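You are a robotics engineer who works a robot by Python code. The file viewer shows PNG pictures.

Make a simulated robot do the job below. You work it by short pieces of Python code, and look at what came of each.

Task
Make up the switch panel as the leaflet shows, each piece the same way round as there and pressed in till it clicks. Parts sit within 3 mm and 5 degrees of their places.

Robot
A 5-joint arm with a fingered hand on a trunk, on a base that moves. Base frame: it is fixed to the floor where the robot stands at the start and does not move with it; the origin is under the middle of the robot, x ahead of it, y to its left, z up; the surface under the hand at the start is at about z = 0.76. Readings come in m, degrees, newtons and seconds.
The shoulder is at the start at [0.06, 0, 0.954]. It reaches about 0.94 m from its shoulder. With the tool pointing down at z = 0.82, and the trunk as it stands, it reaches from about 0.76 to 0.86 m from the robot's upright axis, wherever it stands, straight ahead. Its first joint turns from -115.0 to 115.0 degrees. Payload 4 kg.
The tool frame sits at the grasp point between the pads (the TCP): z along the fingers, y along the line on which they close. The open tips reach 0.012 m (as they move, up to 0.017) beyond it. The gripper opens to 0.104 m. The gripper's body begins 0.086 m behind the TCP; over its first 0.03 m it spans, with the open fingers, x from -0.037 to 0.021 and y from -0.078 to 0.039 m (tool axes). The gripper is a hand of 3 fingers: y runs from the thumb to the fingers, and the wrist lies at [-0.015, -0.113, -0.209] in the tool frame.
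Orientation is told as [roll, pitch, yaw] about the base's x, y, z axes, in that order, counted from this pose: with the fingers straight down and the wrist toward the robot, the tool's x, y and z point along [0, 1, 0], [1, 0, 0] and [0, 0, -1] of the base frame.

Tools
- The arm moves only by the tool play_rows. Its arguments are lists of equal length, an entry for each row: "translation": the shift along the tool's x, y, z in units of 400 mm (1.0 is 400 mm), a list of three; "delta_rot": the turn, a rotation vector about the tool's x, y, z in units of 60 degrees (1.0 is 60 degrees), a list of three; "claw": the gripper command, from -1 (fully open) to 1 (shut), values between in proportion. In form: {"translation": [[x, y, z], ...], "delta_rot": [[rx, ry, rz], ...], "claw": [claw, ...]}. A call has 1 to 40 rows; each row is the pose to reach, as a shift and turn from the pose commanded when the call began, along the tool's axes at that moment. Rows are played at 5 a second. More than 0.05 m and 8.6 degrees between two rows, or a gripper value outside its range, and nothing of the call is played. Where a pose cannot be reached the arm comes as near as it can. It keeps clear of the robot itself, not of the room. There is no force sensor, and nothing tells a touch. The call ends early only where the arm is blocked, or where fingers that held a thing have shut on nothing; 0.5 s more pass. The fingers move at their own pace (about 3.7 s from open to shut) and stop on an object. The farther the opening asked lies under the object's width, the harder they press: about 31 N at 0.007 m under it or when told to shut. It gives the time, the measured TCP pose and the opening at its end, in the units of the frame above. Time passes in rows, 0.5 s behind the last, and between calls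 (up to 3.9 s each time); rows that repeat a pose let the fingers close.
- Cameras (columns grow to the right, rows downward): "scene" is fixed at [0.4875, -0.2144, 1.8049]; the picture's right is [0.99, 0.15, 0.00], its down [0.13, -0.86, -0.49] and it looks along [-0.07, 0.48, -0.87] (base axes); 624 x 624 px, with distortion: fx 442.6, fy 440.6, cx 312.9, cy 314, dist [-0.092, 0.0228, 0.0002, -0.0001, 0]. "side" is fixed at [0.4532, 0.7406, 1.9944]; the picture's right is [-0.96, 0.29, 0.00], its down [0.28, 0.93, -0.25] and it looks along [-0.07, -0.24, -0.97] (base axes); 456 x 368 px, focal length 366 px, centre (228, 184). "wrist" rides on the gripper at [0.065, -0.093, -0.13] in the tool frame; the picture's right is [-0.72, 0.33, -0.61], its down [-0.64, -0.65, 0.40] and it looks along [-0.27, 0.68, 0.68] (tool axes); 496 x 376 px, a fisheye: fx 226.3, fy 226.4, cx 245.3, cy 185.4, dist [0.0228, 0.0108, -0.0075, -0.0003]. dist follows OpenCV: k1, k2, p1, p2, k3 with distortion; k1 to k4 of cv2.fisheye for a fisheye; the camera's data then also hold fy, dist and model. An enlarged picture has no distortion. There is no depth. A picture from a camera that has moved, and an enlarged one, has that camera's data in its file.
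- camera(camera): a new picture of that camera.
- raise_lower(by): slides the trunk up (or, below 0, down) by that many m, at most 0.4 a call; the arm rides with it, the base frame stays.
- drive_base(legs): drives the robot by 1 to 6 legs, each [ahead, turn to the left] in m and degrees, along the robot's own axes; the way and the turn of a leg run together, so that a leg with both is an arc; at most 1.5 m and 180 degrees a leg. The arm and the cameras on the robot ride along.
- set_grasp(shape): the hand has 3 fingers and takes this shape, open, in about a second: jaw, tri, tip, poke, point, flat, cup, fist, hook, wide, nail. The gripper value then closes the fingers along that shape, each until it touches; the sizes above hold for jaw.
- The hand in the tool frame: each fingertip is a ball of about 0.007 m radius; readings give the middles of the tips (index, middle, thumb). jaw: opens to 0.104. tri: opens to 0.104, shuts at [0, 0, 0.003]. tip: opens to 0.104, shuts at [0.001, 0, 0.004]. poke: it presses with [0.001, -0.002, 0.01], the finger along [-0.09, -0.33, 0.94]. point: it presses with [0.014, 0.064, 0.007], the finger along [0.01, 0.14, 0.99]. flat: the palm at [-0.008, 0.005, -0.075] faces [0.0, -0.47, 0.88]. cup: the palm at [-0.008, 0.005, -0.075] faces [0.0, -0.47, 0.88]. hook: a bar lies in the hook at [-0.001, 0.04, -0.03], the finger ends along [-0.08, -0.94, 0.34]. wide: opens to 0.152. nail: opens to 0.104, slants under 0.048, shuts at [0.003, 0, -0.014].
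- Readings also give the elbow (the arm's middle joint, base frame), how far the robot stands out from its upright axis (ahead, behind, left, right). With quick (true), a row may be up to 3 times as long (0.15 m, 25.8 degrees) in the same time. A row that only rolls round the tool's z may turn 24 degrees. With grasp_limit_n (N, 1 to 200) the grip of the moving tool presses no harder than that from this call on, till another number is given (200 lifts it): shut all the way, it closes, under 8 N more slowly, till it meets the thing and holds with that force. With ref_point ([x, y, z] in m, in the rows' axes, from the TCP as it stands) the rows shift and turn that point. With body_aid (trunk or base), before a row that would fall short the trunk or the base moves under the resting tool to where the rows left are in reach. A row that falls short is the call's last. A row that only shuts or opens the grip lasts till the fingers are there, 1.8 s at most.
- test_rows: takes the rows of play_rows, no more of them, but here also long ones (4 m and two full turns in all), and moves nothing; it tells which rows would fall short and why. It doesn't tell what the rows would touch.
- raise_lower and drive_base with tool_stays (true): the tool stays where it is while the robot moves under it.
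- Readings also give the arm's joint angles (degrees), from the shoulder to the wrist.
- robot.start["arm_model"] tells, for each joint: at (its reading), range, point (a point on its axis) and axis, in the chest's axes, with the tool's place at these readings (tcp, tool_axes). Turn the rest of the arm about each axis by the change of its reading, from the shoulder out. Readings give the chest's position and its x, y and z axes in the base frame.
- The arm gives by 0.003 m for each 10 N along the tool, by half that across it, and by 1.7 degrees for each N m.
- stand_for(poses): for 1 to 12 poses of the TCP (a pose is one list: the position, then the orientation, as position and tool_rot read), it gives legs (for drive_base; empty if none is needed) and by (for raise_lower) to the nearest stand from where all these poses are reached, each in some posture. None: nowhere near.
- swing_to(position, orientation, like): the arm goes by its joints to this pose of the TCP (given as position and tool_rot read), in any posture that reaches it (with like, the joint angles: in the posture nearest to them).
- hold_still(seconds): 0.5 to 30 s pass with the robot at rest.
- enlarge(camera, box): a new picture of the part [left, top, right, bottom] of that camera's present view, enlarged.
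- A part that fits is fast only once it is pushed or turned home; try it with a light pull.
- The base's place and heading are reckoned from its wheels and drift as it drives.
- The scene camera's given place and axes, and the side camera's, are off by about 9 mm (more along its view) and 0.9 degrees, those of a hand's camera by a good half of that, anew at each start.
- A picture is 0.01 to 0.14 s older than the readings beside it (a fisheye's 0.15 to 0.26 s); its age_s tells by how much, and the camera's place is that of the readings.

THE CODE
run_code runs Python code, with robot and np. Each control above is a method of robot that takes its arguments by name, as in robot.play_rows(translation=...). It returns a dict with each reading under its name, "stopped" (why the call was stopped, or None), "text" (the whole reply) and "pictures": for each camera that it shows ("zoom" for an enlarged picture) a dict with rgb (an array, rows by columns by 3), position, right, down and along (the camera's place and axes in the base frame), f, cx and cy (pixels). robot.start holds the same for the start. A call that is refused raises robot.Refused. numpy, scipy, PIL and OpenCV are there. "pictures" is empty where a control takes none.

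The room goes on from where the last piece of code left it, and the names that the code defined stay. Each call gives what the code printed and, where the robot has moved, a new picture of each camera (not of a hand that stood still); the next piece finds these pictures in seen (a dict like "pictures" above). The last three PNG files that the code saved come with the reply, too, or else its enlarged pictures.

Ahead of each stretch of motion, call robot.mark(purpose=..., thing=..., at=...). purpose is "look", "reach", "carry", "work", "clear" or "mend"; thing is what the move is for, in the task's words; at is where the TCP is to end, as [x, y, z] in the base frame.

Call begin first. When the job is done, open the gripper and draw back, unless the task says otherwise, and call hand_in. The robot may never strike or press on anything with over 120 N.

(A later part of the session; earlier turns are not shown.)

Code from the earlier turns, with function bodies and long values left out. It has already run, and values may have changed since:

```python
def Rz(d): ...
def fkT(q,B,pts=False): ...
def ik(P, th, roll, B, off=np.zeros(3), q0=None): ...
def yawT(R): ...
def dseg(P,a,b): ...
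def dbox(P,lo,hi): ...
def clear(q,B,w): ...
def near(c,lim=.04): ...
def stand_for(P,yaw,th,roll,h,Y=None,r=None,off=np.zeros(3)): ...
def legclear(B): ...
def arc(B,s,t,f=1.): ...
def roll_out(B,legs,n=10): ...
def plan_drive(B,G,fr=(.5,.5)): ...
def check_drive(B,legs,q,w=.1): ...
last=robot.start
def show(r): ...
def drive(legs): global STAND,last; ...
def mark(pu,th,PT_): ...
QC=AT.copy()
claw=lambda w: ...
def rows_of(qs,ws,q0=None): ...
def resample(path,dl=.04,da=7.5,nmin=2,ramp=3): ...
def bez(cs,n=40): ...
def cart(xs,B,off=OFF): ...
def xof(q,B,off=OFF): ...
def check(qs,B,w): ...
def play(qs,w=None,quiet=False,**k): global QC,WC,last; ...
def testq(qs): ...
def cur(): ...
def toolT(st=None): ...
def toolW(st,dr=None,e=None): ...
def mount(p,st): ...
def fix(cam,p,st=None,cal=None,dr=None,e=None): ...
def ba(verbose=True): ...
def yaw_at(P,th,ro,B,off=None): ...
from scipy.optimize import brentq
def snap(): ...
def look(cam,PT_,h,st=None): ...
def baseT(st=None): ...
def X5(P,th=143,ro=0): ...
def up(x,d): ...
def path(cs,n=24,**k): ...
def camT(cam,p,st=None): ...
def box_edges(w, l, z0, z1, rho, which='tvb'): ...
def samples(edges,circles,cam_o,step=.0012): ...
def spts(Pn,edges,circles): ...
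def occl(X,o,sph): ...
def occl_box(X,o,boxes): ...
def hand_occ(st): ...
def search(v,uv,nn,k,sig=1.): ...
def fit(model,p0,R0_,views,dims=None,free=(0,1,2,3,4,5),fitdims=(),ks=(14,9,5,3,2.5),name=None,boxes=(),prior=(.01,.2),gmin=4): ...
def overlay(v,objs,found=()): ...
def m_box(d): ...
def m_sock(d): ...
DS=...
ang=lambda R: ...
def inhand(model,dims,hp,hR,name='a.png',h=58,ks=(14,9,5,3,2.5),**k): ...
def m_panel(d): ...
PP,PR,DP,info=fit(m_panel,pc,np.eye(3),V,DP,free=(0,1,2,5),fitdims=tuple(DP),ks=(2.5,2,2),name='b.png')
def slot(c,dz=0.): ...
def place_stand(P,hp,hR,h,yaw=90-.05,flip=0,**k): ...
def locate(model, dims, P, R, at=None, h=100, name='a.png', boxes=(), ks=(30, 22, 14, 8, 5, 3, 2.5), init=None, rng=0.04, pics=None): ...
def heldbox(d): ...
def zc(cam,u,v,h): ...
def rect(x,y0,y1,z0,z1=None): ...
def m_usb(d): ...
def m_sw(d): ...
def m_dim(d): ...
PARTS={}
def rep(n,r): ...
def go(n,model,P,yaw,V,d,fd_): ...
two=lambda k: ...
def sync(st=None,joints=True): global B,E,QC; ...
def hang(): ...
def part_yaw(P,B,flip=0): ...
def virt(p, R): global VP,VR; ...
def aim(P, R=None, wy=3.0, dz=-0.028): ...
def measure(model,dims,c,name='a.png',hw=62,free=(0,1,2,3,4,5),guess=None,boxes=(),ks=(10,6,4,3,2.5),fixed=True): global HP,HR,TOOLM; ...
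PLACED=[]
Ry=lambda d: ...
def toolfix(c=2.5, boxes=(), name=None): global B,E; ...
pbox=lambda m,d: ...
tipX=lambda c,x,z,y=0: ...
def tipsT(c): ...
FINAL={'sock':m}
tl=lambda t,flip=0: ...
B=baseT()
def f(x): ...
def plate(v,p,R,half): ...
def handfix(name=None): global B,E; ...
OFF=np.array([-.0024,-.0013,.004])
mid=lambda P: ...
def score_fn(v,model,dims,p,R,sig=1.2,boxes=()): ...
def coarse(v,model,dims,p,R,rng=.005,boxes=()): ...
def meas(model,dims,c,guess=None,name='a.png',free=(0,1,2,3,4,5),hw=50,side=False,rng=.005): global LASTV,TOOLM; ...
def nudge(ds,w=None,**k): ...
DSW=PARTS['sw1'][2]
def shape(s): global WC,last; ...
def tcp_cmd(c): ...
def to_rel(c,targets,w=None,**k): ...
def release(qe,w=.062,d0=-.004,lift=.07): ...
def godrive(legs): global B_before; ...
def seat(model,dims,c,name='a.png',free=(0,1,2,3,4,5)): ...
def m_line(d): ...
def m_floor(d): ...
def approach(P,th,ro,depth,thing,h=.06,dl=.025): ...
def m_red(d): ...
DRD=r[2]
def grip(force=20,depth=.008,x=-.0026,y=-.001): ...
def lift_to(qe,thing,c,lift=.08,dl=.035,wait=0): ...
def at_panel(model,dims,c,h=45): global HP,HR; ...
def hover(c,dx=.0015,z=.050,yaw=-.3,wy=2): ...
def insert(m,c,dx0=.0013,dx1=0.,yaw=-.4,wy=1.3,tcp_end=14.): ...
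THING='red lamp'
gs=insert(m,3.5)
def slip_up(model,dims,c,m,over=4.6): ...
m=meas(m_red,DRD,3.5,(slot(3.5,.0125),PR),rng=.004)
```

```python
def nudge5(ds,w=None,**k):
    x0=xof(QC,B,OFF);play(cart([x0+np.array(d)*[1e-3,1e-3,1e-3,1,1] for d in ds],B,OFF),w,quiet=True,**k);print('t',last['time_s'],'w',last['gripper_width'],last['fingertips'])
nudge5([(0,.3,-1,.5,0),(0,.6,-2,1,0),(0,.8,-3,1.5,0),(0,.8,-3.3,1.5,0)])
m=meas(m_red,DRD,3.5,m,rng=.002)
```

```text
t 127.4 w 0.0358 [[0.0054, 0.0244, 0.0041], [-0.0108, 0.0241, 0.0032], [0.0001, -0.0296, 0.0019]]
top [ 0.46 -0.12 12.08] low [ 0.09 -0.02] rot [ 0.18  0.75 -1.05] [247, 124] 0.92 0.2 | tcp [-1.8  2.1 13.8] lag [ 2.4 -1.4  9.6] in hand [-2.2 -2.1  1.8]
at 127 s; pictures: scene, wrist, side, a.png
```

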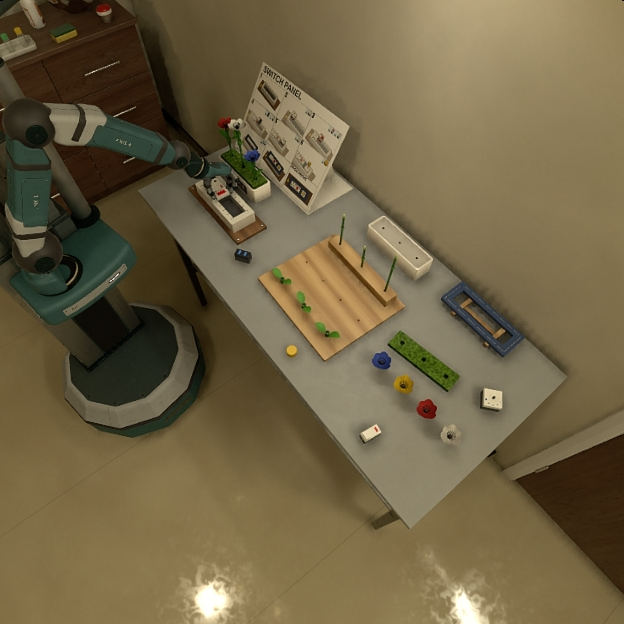

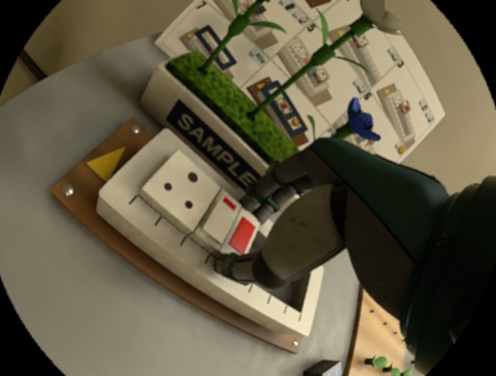

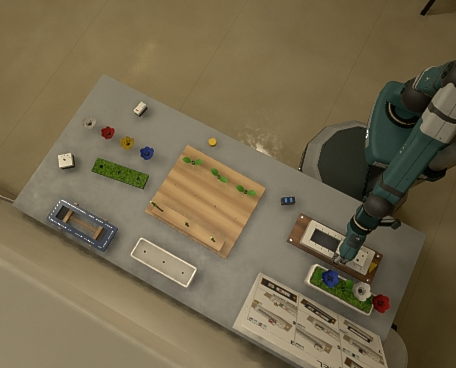

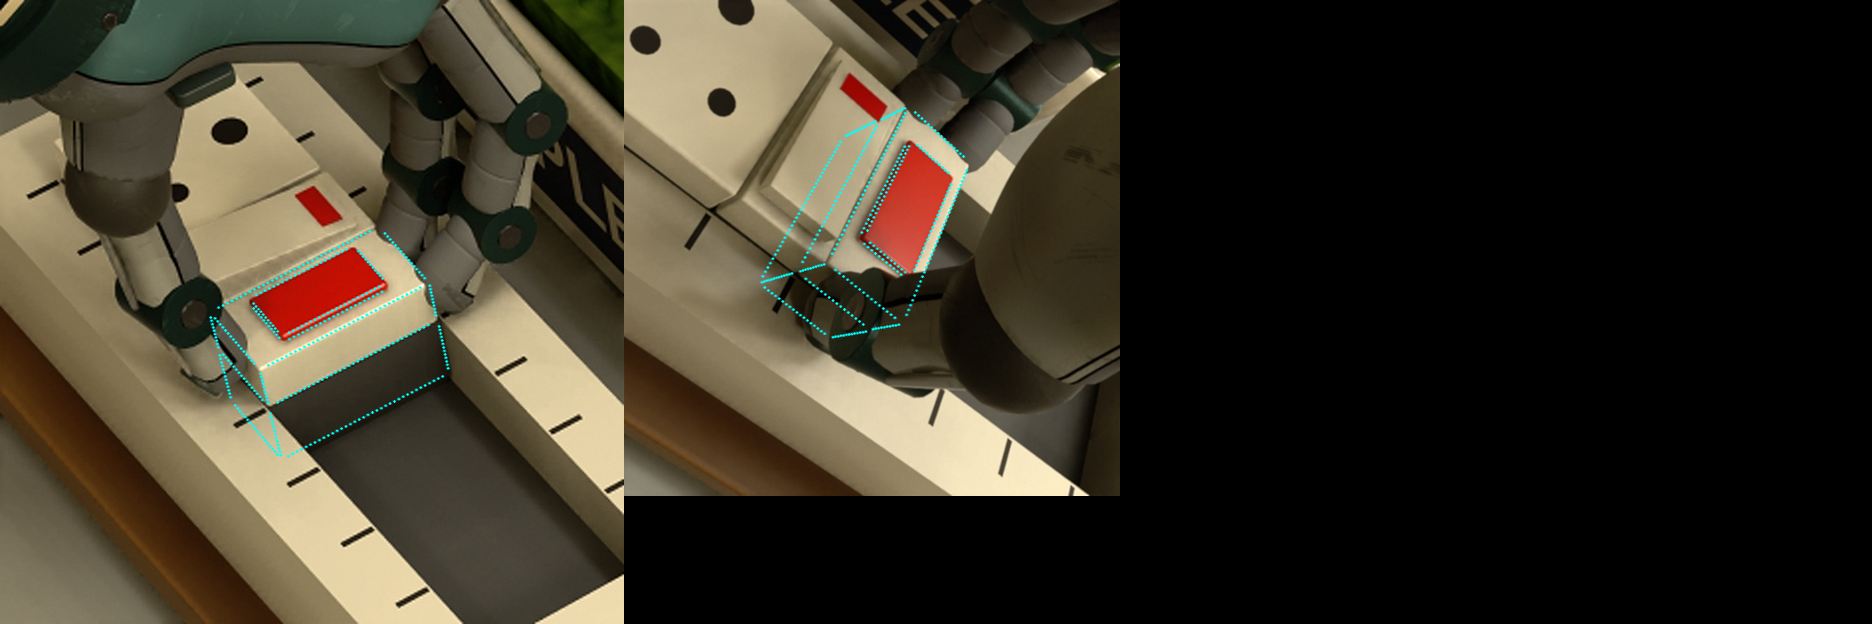

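```python
nudge5([(0,-.3,3,-.5,0),(0,-.6,7,-1,0),(0,-.8,10,-1.5,0),(0,-.8,12,-1.5,0),(0,-.8,13.3,-1.5,0),(0,-.8,13.4,-1.5,0)])
m=meas(m_red,DRD,3.5,m,rng=.003)
P2,R2,_=PARTS['sw2']
for h in(-12,-6,0):
    G,r_,az=stand_for(P2,yawT(R2),143,0,h,Y=-.56,off=OFF);qe=ik(P2+[0,0.03,.07],143,0,G,OFF);print(G,r_,qe.round(0),ik(P2,143,0,G,OFF).round(0));check_drive(baseT(),plan_drive(baseT(),G),qe,.06)
```

```text
t 128.8 w 0.0349 [[0.0063, 0.025, 0.0036], [-0.0113, 0.0252, 0.0043], [0.0002, -0.0292, 0.0032]]
top [ 0.62 -0.36 12.31] low [ 0.02 -0.06] rot [ 0.59  1.24 -0.96] [243, 142] 0.98 0.21 | tcp [-1.8  0.9 15.4] lag [ 2.4 -1.6 -2.2] in hand [-2.4 -1.2  3.2]
[  0.7062  -0.56   -12.    ] 0.454 [-94.   8.   0. 124.   0.  11.   0.] [-93.  13.   0. 133.   0.  -3.   0.]
legs [[0.3919, -14.3], [0.3919, -8.89]] end [  0.7061  -0.56   -11.9953] leg clr 0.094 Y -0.56 -0.506 tcpY max -0.024 {'heads': 0.03}
[ 0.7061 -0.56   -6.    ] 0.447 [-88.   7.   0. 126.   0.  10.   0.] [-87.  12.   0. 134.   0.  -3.   0.]
legs [[0.391, -17.29], [0.391, 0.1]] end [ 0.7061 -0.56   -5.9953] leg clr 0.094 Y -0.56 -0.512 tcpY max -0.032 {'heads': 0.04}
[ 0.7068 -0.56    0.    ] 0.441 [-82.   6.   0. 127.   0.  10.   0.] [-81.  11.   0. 135.   0.  -4.   0.]
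legs [[0.3912, -20.29], [0.3912, 9.1]] end [ 0.7068 -0.56    0.0047] leg clr 0.094 Y -0.56 -0.515 tcpY max -0.042 {'heads': 0.051}
at 129 s; pictures: scene, wrist, side, a.png
```

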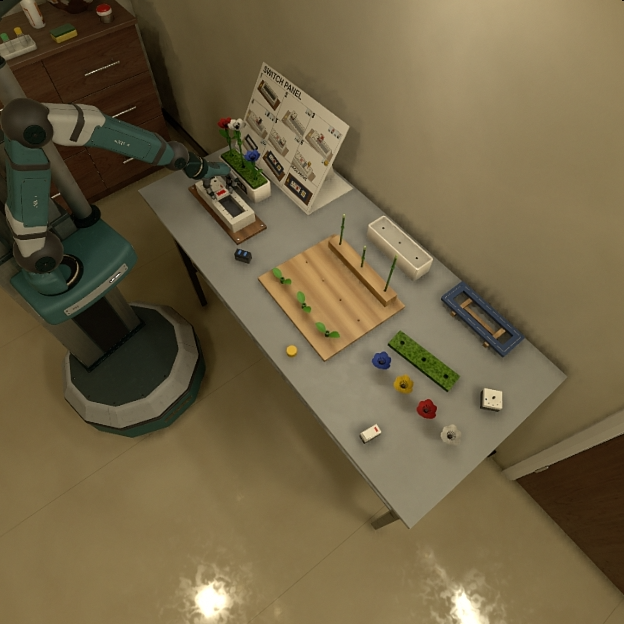

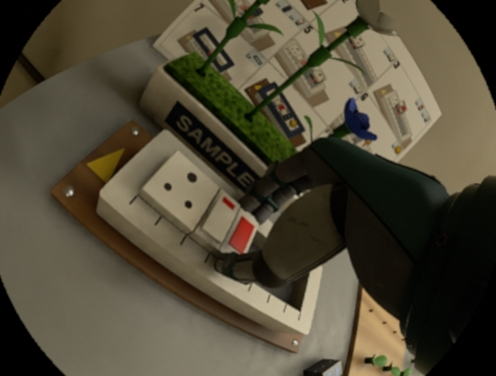

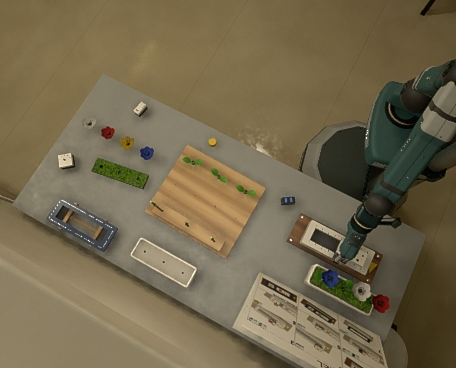

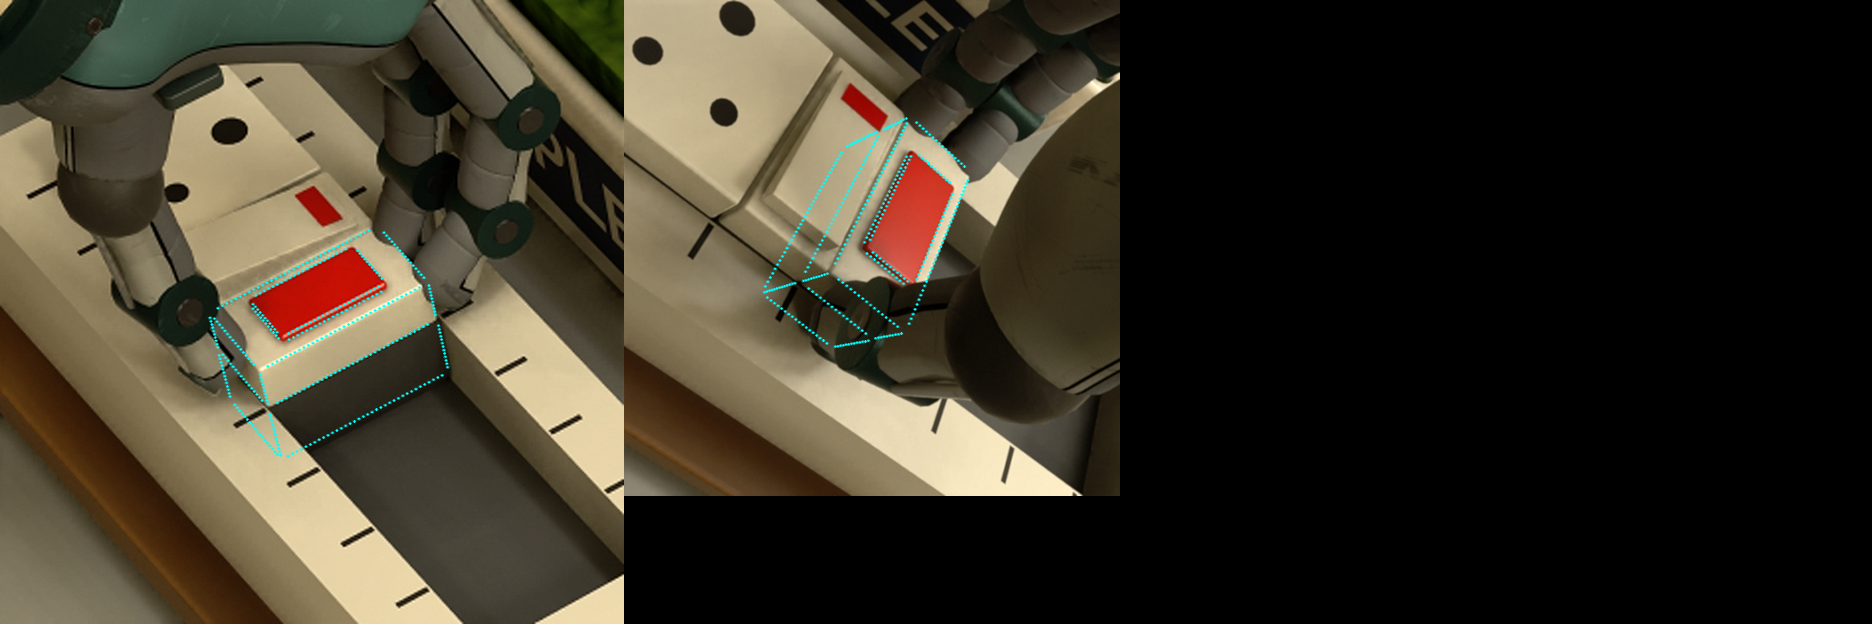

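```python
nudge5([(-.2,.2,-4,.5,0),(-.4,.5,-8,1,0),(-.5,.8,-11.5,1.5,0),(-.5,.8,-13.4,1.5,0),(-.5,.8,-13.6,1.5,0)])
m=meas(m_red,DRD,3.5,m,rng=.002)
PLACED.append((slot(3.5,.012),PR,[-.011,-.0224,-.03],[.0115,.0224,0.0005]))
G,r_,az=stand_for(P2,yawT(R2)+.4,143,0,-4,Y=-.56,off=OFF);qe=ik(P2+[0,0.02,.07],143,0,G,OFF)
def release(qe,w=.062,unload=.009,lift=.05):
    x0=xof(QC,B,OFF);x1=up(x0,unload)
    pre=cart([up(x0,unload*.5),up(x0,unload*.9)],B,OFF) if unload>0 else []
    qs=pre+cart([x1,x1,up(x1,.0005)],B,OFF)+resample(cart(np.linspace(up(x1,.0005),up(x1,.02),4),B,OFF)[:-1]+list(bez(cart([up(x1,.02),up(x1,lift)],B,OFF)+[qe])),dl=.04,ramp=4);check(qs,B,w)
    play(qs,[0]*len(pre)+[w]*(len(qs)-len(pre)),quiet=True)
mark('clear','red lamp',fkT(qe,B)[0]);release(qe)
legs=plan_drive(baseT(),G);check_drive(baseT(),legs,QC,.06)
mark('reach','switch',fkT(qe,G)[0]);godrive(legs)
locate(m_sw,DSW,P2,R2,h=60,rng=.03,name='b.png');sync();print(yaw_at(P2,143,0,B)-yawT(R2))
FINAL['red']=seat(m_red,DRD,3.5);seat(m_sw,DSW,2.5,name=None);seat(m_sock,DS,1,name=None);
```

```text
t 129.9 w 0.0359 [[0.0047, 0.023, 0.0027], [-0.0107, 0.0226, 0.0033], [0.0, -0.0299, 0.0029]]
top [ 0.39 -0.14 12.16] low [ 0.08 -0.06] rot [ 0.15  0.64 -0.93] [242, 113] 1.0 0.2 | tcp [-2.5  2.6 13.7] lag [ 2.2 -0.8  9.6] in hand [-2.9 -2.7  1.6]
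12 rows; clearance {'flowers': 0.03, 'planter': 0.022} joint margin [ 26.  23.  19. 101. 171.]
legs [[0.3922, -18.21], [0.3922, 3.02]] end [ 0.7094 -0.56   -3.9953] leg clr 0.094 Y -0.56 -0.513 tcpY max -0.046 {'heads': 0.051}
{'stopped': None, 'time_s': 138.4, 'position': [0.6142, 0.1211, 0.8652], 'tool_rot': [-0.1, 0.1, 41.2], 'gripper_width': 0.0617, 'fingertips': [[0.0058, 0.0377, 0.0036], [-0.0117, 0.0382, 0.0044], [-0.0002, -0.0399, 0.0038]], 'joint angles': [-85.8, 4.9, 0.0, 128.0, 0.0, 10.2, -0.1], 'robot x, y, heading': [0.2303, -0.1553, -44.6], 'chest position': [0.2293, -0.1539, 0.9539]}
base T [ 0.7259 -0.5532 -3.0586]
seen off by [ 4.7  5.8 -0.4] 0.49 {'n': [347], 'inl': 0.92, 'med': 0.2, 'sd': [0.1, 0.08, 0.29, 2.38]}
base T [ 0.7174 -0.5581 -3.5518]
1.3730229523480517
seat 3.5 [ 0.62 -0.22 12.27] [-0.13  0.63 -0.69] 0.86 0.39
seat 2.5 [ 0.85 -0.17 12.24] [ 0.04  0.63 -0.97] 0.92 0.24
seat 1 [ 0.05 -0.19 12.27] [-0.02 -0.05 -0.41] 0.99 0.26
at 138 s; pictures: scene, wrist, side, b.png, a.png
```

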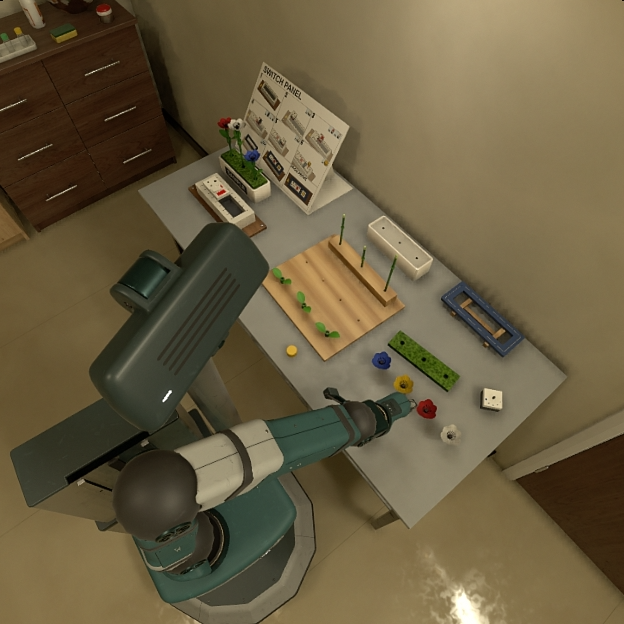

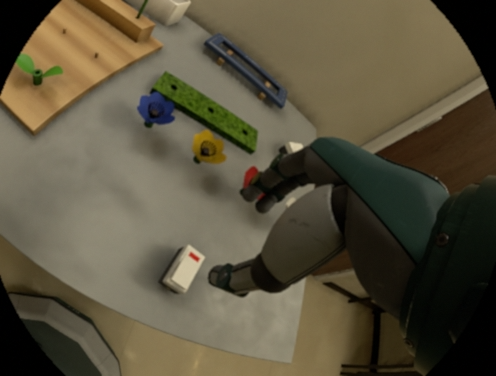

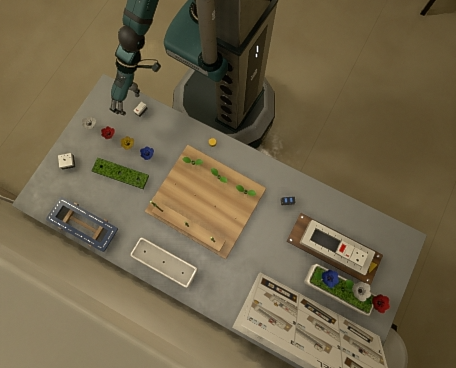

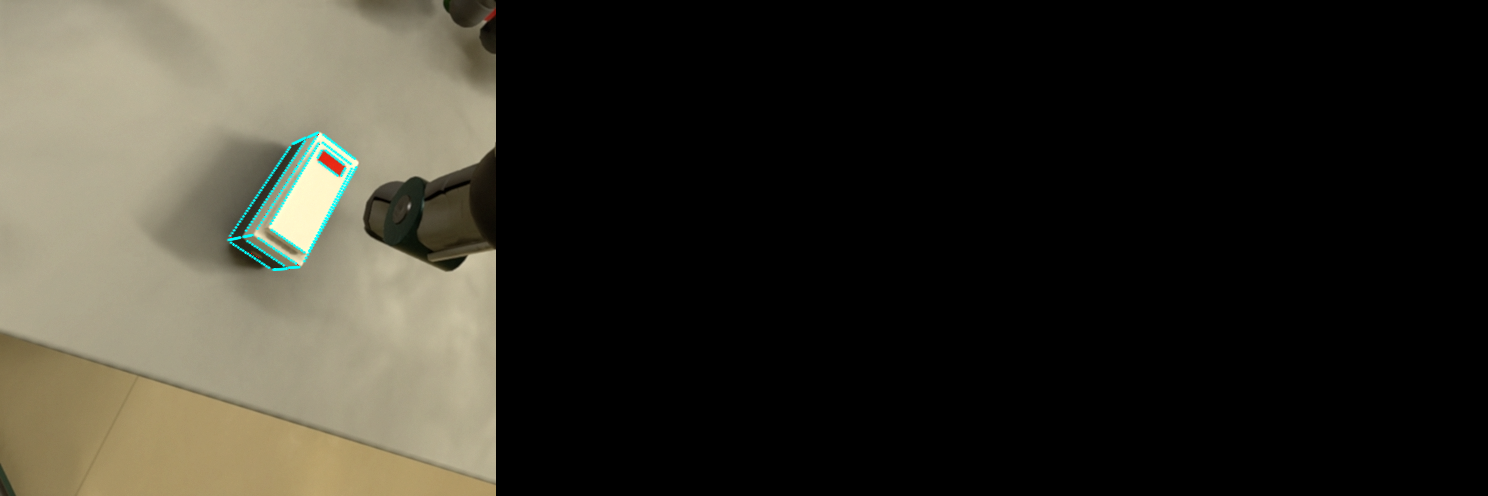

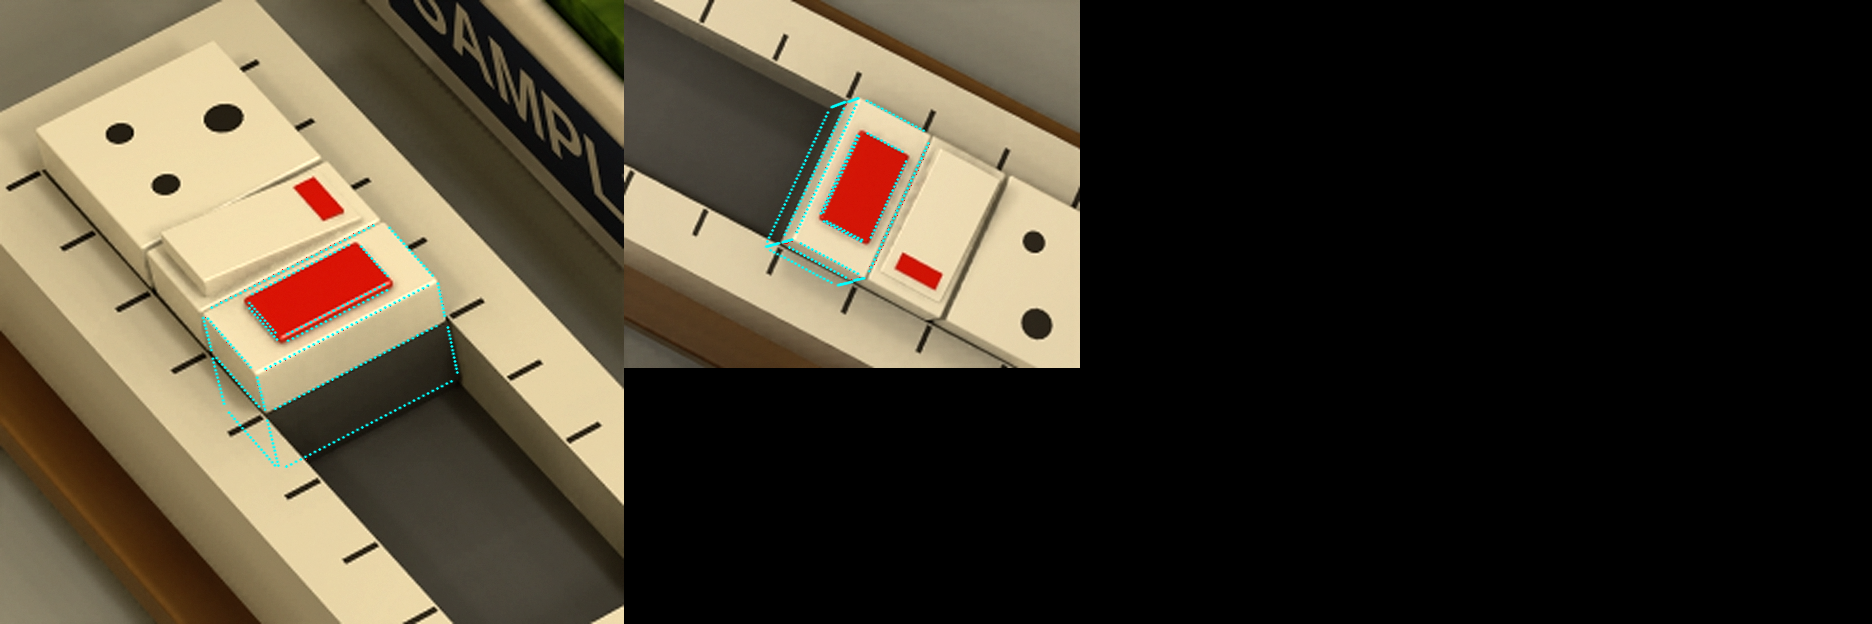

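```python
OFF=np.array([-.0030,-.0010,.004])
approach(P2,143,.8,.009,'switch')
p_,R_=toolT();HP,HR=inhand(m_sw,DSW,R_.T@(P2-p_),R_.T@R2,h=45,free=(0,1,2,5));print(hang(),last['fingertips'],(HP+HR@[0,0,-.008])*1e3)
def grip(force=20,depth=.008,x=-.0026,y=-.001):
    c=HP+HR@[0,0,-depth];d=fkT(QC,B)[1]@np.array([c[0]-x,c[1]-y,0])*1e3
    if abs(c[0]-x)>.0007: nudge([tuple(d)],None)
    play([QC],0,quiet=True,grasp_limit_n=force);print(last['gripper_width'],last['fingertips'])
```

```text
7 rows; clearance {} joint margin [ 26.  23.  11. 106. 171.]
in hand [-2.2 -1.9 -4. ] part rot [ 0.    0.   -8.82] {'n': [309], 'inl': 0.95, 'med': 0.25, 'sd': [0.07, 0.08, 0.12, 1.37]}
[-0.4   0.09 -0.73] [[0.0058, 0.0377, 0.0036], [-0.0117, 0.0382, 0.0044], [-0.0002, -0.0399, 0.0038]] [-2.2652 -1.9536  4.0131]
at 140 s; pictures: scene, wrist, side, a.png
```

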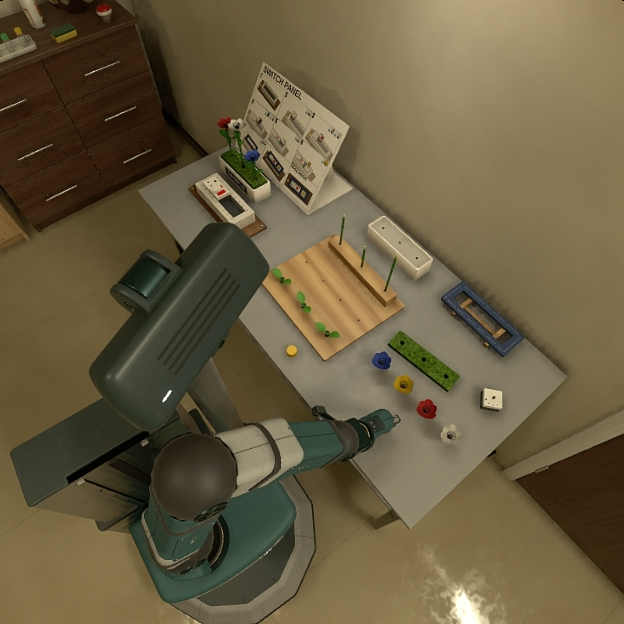

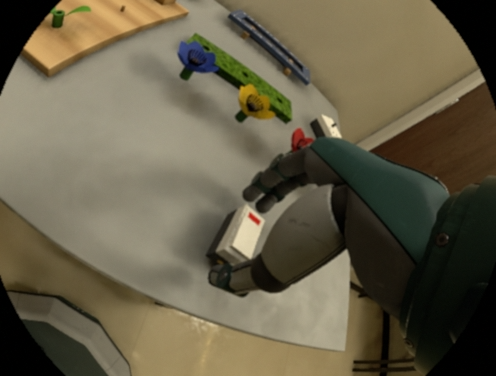

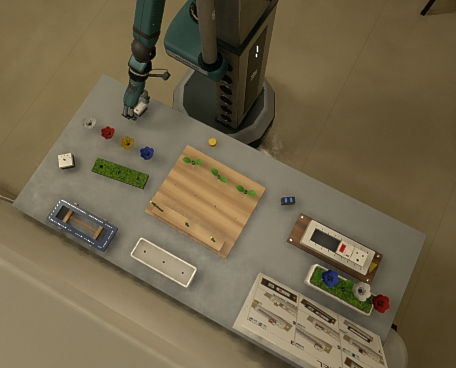

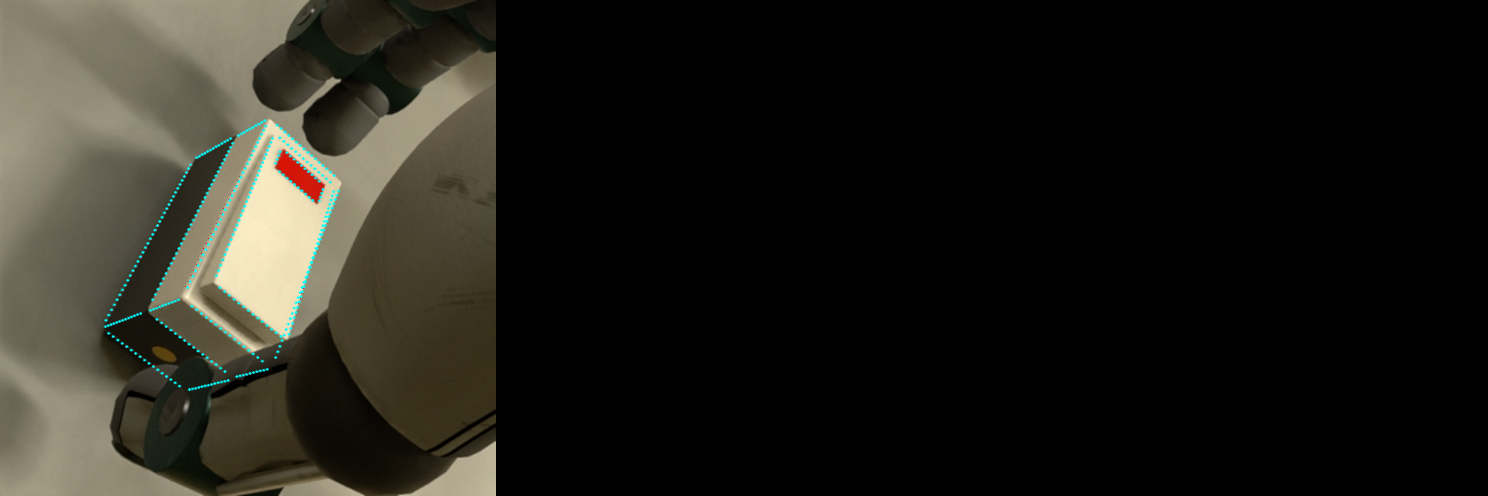

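```python
grip(25)
G=place_stand(slot(4.5),HP,HR,0,Y=-.535)[0];qe=ik(slot(4.5,.058)+[0,-.02,0],143,0,G,OFF)
lift_to(qe,'switch',4.5)
HP,HR=inhand(m_sw,DSW,HP,HR,h=45,ks=(10,6,4,3));print(hang(),last['gripper_width'],last['fingertips'])
sync();G=place_stand(slot(4.5),HP,HR,0,yaw=89.3,Y=-.535)[0];legs=plan_drive(B,G);check_drive(B,legs,QC,.045);print([fkT(QC,b)[0].round(2).tolist() for b in roll_out(B,legs,2)])
```

```text
0.0372 [[0.0049, 0.0245, 0.0035], [-0.0111, 0.0262, 0.0045], [-0.0004, -0.0274, 0.0031]]
8 rows; clearance {'heads': 0.027} joint margin [ 21.  24.  11. 102. 171.]
tcp Y range [[0.819, -0.123, 0.794], [0.801, -0.08, 0.865], [0.782, -0.044, 0.871]]
in hand [-2.5 -1.3 -5.2] part rot [ 0.12 -1.66 -2.75] {'n': [253], 'inl': 0.94, 'med': 0.28, 'sd': [0.08, 0.1, 0.15, 4.35, 1.73, 2.05]}
[-1.66 -0.42 -0.56] 0.0363 [[0.0049, 0.0245, 0.0035], [-0.0111, 0.0254, 0.0038], [-0.0003, -0.0294, 0.0032]]
legs [[-0.3684, 1.85], [-0.3684, 1.77]] end [-0.019  -0.535  -0.0048] leg clr 0.114 Y -0.558 -0.535 tcpY max -0.018 {'flowers': 0.054, 'heads': 0.026}
[[0.78, -0.04, 0.87], [0.59, -0.03, 0.87], [0.4, -0.02, 0.87], [0.2, -0.02, 0.87], [0.01, -0.02, 0.87]]
at 144 s; pictures: scene, wrist, side, a.png
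```

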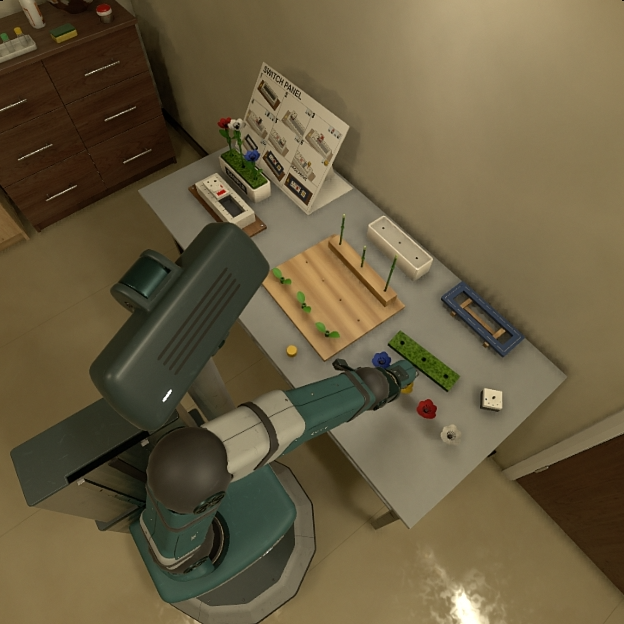

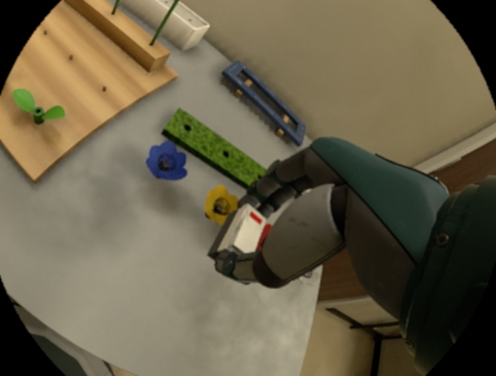

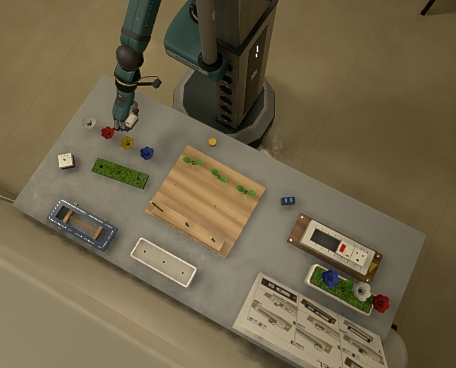

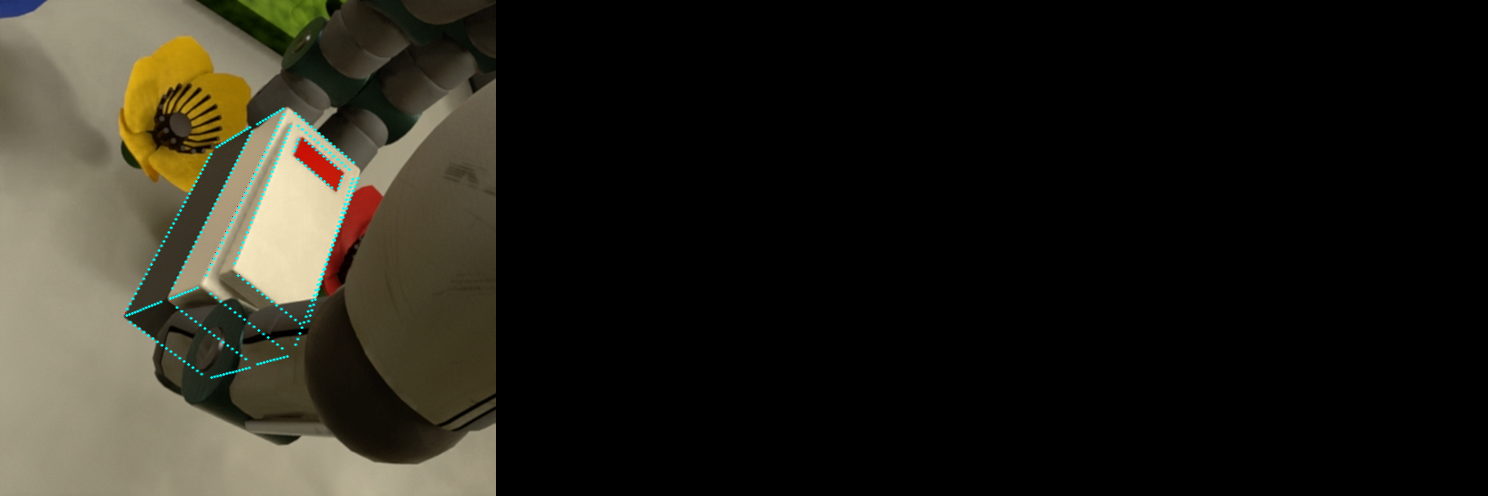

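```python
godrive([[-.65,3.6]])
at_panel(m_sw,DSW,4.5)
p_,R_=toolT();m=meas(m_sw,DSW,4.5);HP,HR=TOOLM[1].T@(m[0]-TOOLM[0]),R_.T@m[1];print(hang(),part_yaw(slot(4.5,.03),B))
```

```text
{'stopped': None, 'time_s': 147.4, 'position': [0.1229, 0.6584, 0.8713], 'tool_rot': [0.0, 0.2, 50.3], 'gripper_width': 0.0363, 'fingertips': [[0.0049, 0.0245, 0.0035], [-0.0111, 0.0254, 0.0038], [-0.0003, -0.0294, 0.0032]], 'joint angles': [-91.5, 12.2, 0.0, 117.3, 0.0, 13.7, 0.0], 'robot x, y, heading': [-0.2432, 0.2893, -41.3], 'chest position': [-0.2419, 0.2894, 0.9538]}
base T [ 0.0709 -0.5351  0.0283]
seen off by [-9.7 -0.7 -0. ] 0.23 {'n': [535], 'inl': 0.92, 'med': 0.35, 'sd': [0.09, 0.09, 0.12, 1.13]}
base T [ 0.0784 -0.5347 -0.2059]
in hand [-2.8 -1.1 -4.8] part rot [ 0.3  -1.33  0.93] {'n': [239], 'inl': 0.87, 'med': 0.22, 'sd': [0.08, 0.1, 0.14, 3.82, 1.55, 1.93]}
[-1.33 -0.5  -0.34] 0.0363 yaw there 100.17894491989846
top [107.13 -19.51  68.28] low [107.96 -19.61] rot [-0.22 -1.7   0.66] [293, 239] 0.94 0.34 | tcp [104.6 -18.3  62.9] lag [0.5 0.4 0.1] in hand [-2.5 -1.3 -5.3]
[-1.69  0.02 -0.67] 99.33828887841294
at 147 s; pictures: scene, wrist, side, b.png, a.png
```

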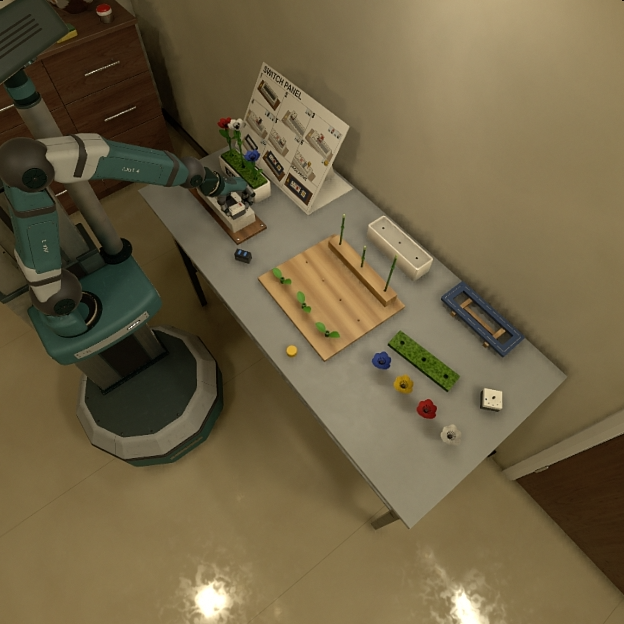

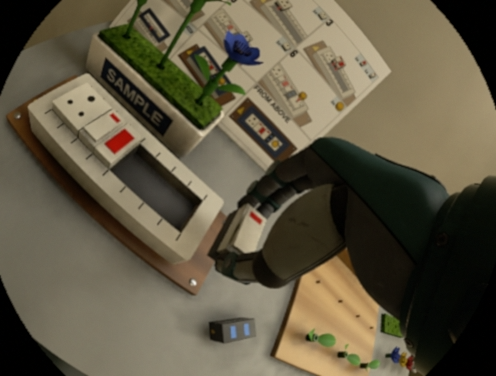

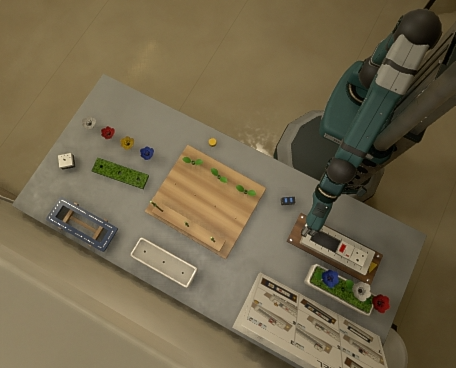

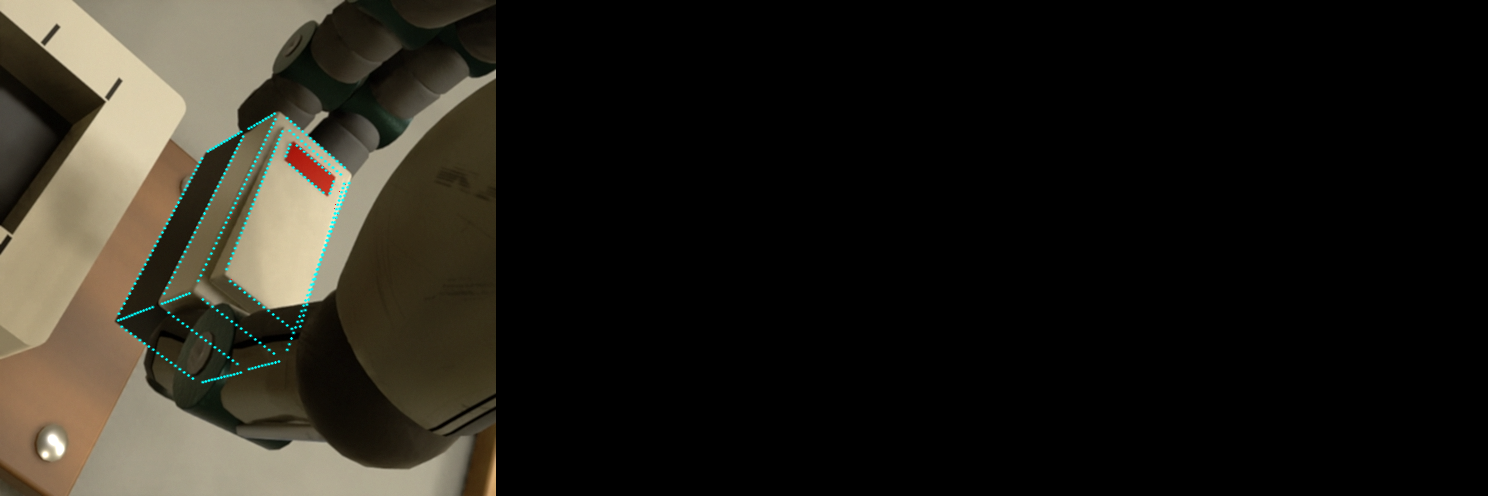

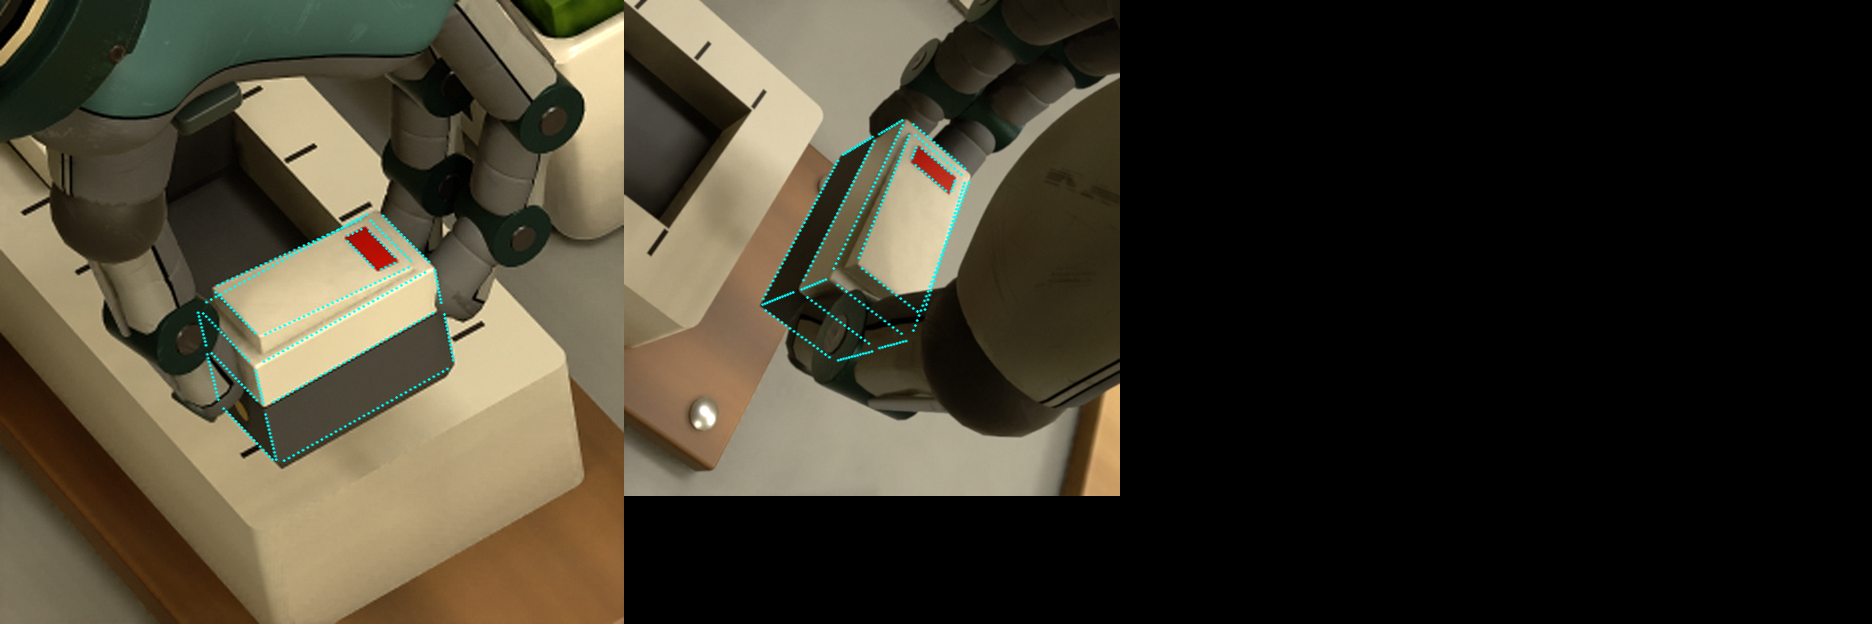

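```python
def finish(c,yaw=90.3,turn=0):
    s_=brentq(lambda s:part_yaw(slot(c,.03),arc(B,s,turn))-yaw,-.25,.25);legs=[[round(s_,4),turn]];check_drive(B,legs,QC,.045);godrive(legs)
finish(4.5)
locate(m_panel,DP,PP,PR,at=slot(3.5),h=95,boxes=heldbox(dict(DSW,h=.032))+PLACED,name=None,rng=.012);sync();print(part_yaw(slot(4.5,.03),B))
hover(4.5,dx=.001,yaw=0);m=meas(m_sw,DSW,4.5)
```

```text
legs [[-0.0867, 0]] end [-0.0083 -0.5344 -0.2059] leg clr 0.118 Y -0.535 -0.534 tcpY max -0.017 {'flowers': 0.052}
{'stopped': None, 'time_s': 148.7, 'position': [0.0546, 0.7178, 0.8709], 'tool_rot': [0.0, 0.2, 50.3], 'gripper_width': 0.0363, 'fingertips': [[0.0049, 0.0245, 0.0035], [-0.0111, 0.0254, 0.0038], [-0.0003, -0.0294, 0.0032]], 'joint angles': [-91.5, 12.2, 0.0, 117.3, 0.0, 13.7, 0.1], 'robot x, y, heading': [-0.3105, 0.3478, -40.9], 'chest position': [-0.309, 0.348, 0.9544]}
base T [-0.0107 -0.5345 -0.153 ]
seen off by [-4.1 -0.3 -0.5] 0.05 {'n': [353], 'inl': 0.91, 'med': 0.2, 'sd': [0.04, 0.07, 0.11, 0.88]}
base T [-0.0071 -0.5342 -0.2054]
90.43166252718225
left over (tilt x, tilt y, yaw) [-0.    0.13  0.02]
5 rows; clearance {'flowers': 0.038} joint margin [ 19.  31.  30. 101. 169.]
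top [ 1.09  0.27 50.86] low [0.92 0.29] rot [ 0.03  0.34 -0.02] [289, 236] 0.91 0.34 | tcp [-1.8  1.2 46.2] lag [-0.9  0.   0.6] in hand [-2.7 -1.  -4.7]
at 150 s; pictures: scene, wrist, side, a.png
```

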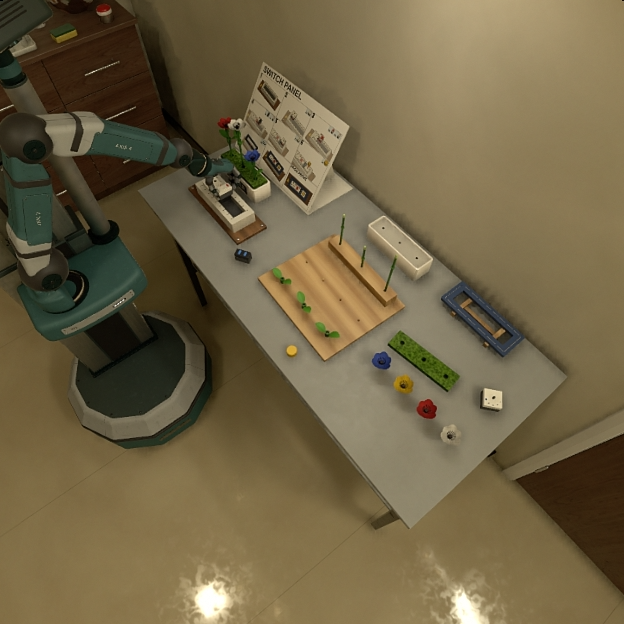

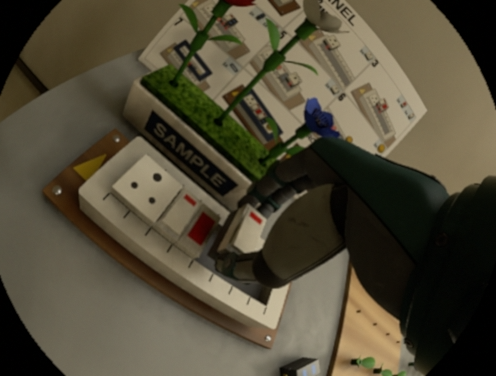

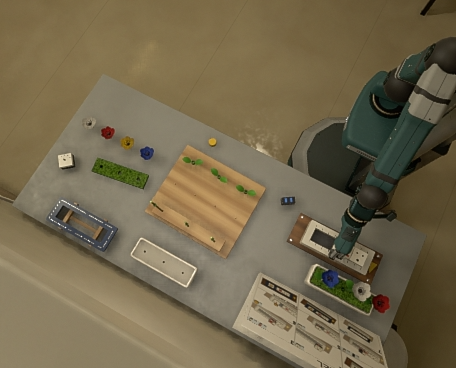

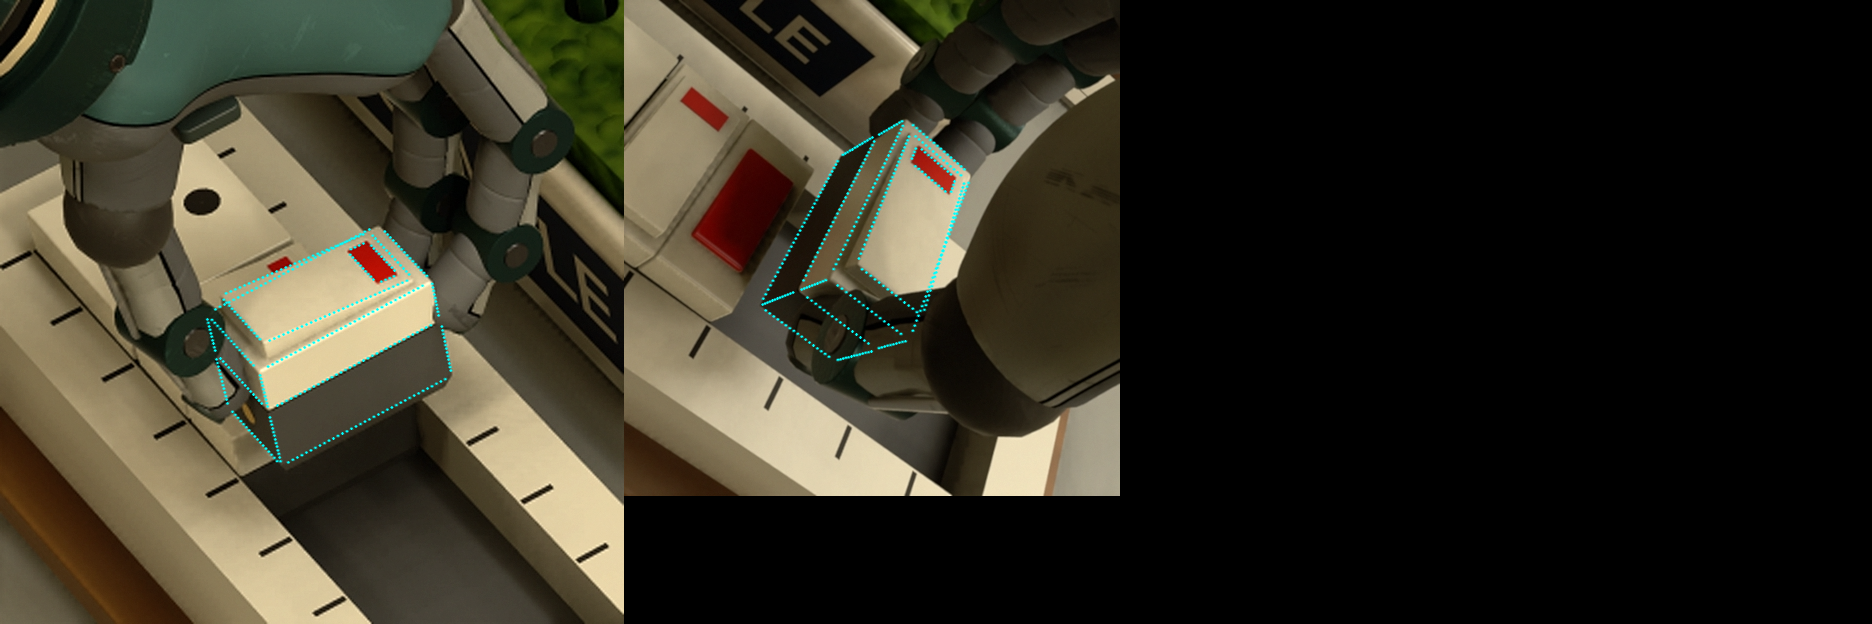

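```python
THING='switch';gs=insert(m,4.5,dx0=.0008,dx1=-.0006,yaw=0);m=meas(m_sw,DSW,4.5,gs)
assert (m[0]-slot(4.5))[2]<.024
m=slip_up(m_sw,DSW,4.5,m,over=3.6)
```

```text
left over (tilt x, tilt y, yaw) [-0.    0.34  0.14]
top [ 0.48 -0.26 20.11] low [ 0.97 -0.31] rot [-0.09 -1.01 -0.29] [267, 152] 0.88 0.35 | tcp [-2.8  0.8 15.8] lag [-0.4 -0.1  3.4] in hand [-3.1 -1.1 -4.4]
t 154.0 w 0.0394 z 0.8236 [[0.0063, 0.026, 0.0041], [-0.0102, 0.0253, 0.0044], [-0.0006, -0.0299, 0.0032]]
top [ 0.18 -0.15 19.48] low [ 0.58 -0.23] rot [-0.16 -0.82 -0.17] [274, 156] 0.93 0.35 | tcp [-2.9  0.9 14.7] lag [-0.5 -0.1 -0. ] in hand [-2.9 -1.1 -4.8]
t 155.5 w 0.0399 z 0.831 [[0.0063, 0.026, 0.0041], [-0.0102, 0.0253, 0.0044], [-0.0001, -0.0296, 0.0033]]
top [ 0.97 -0.1  18.65] low [-0.64  0.26] rot [ 0.7   3.29 -0.53] [283, 134] 0.84 0.33 | tcp [-3.4  1.1 22.5] lag [-1.   0.2 -0.6] in hand [-4.5 -1.2  3.7]
at 156 s; pictures: scene, wrist, side, a.png
```

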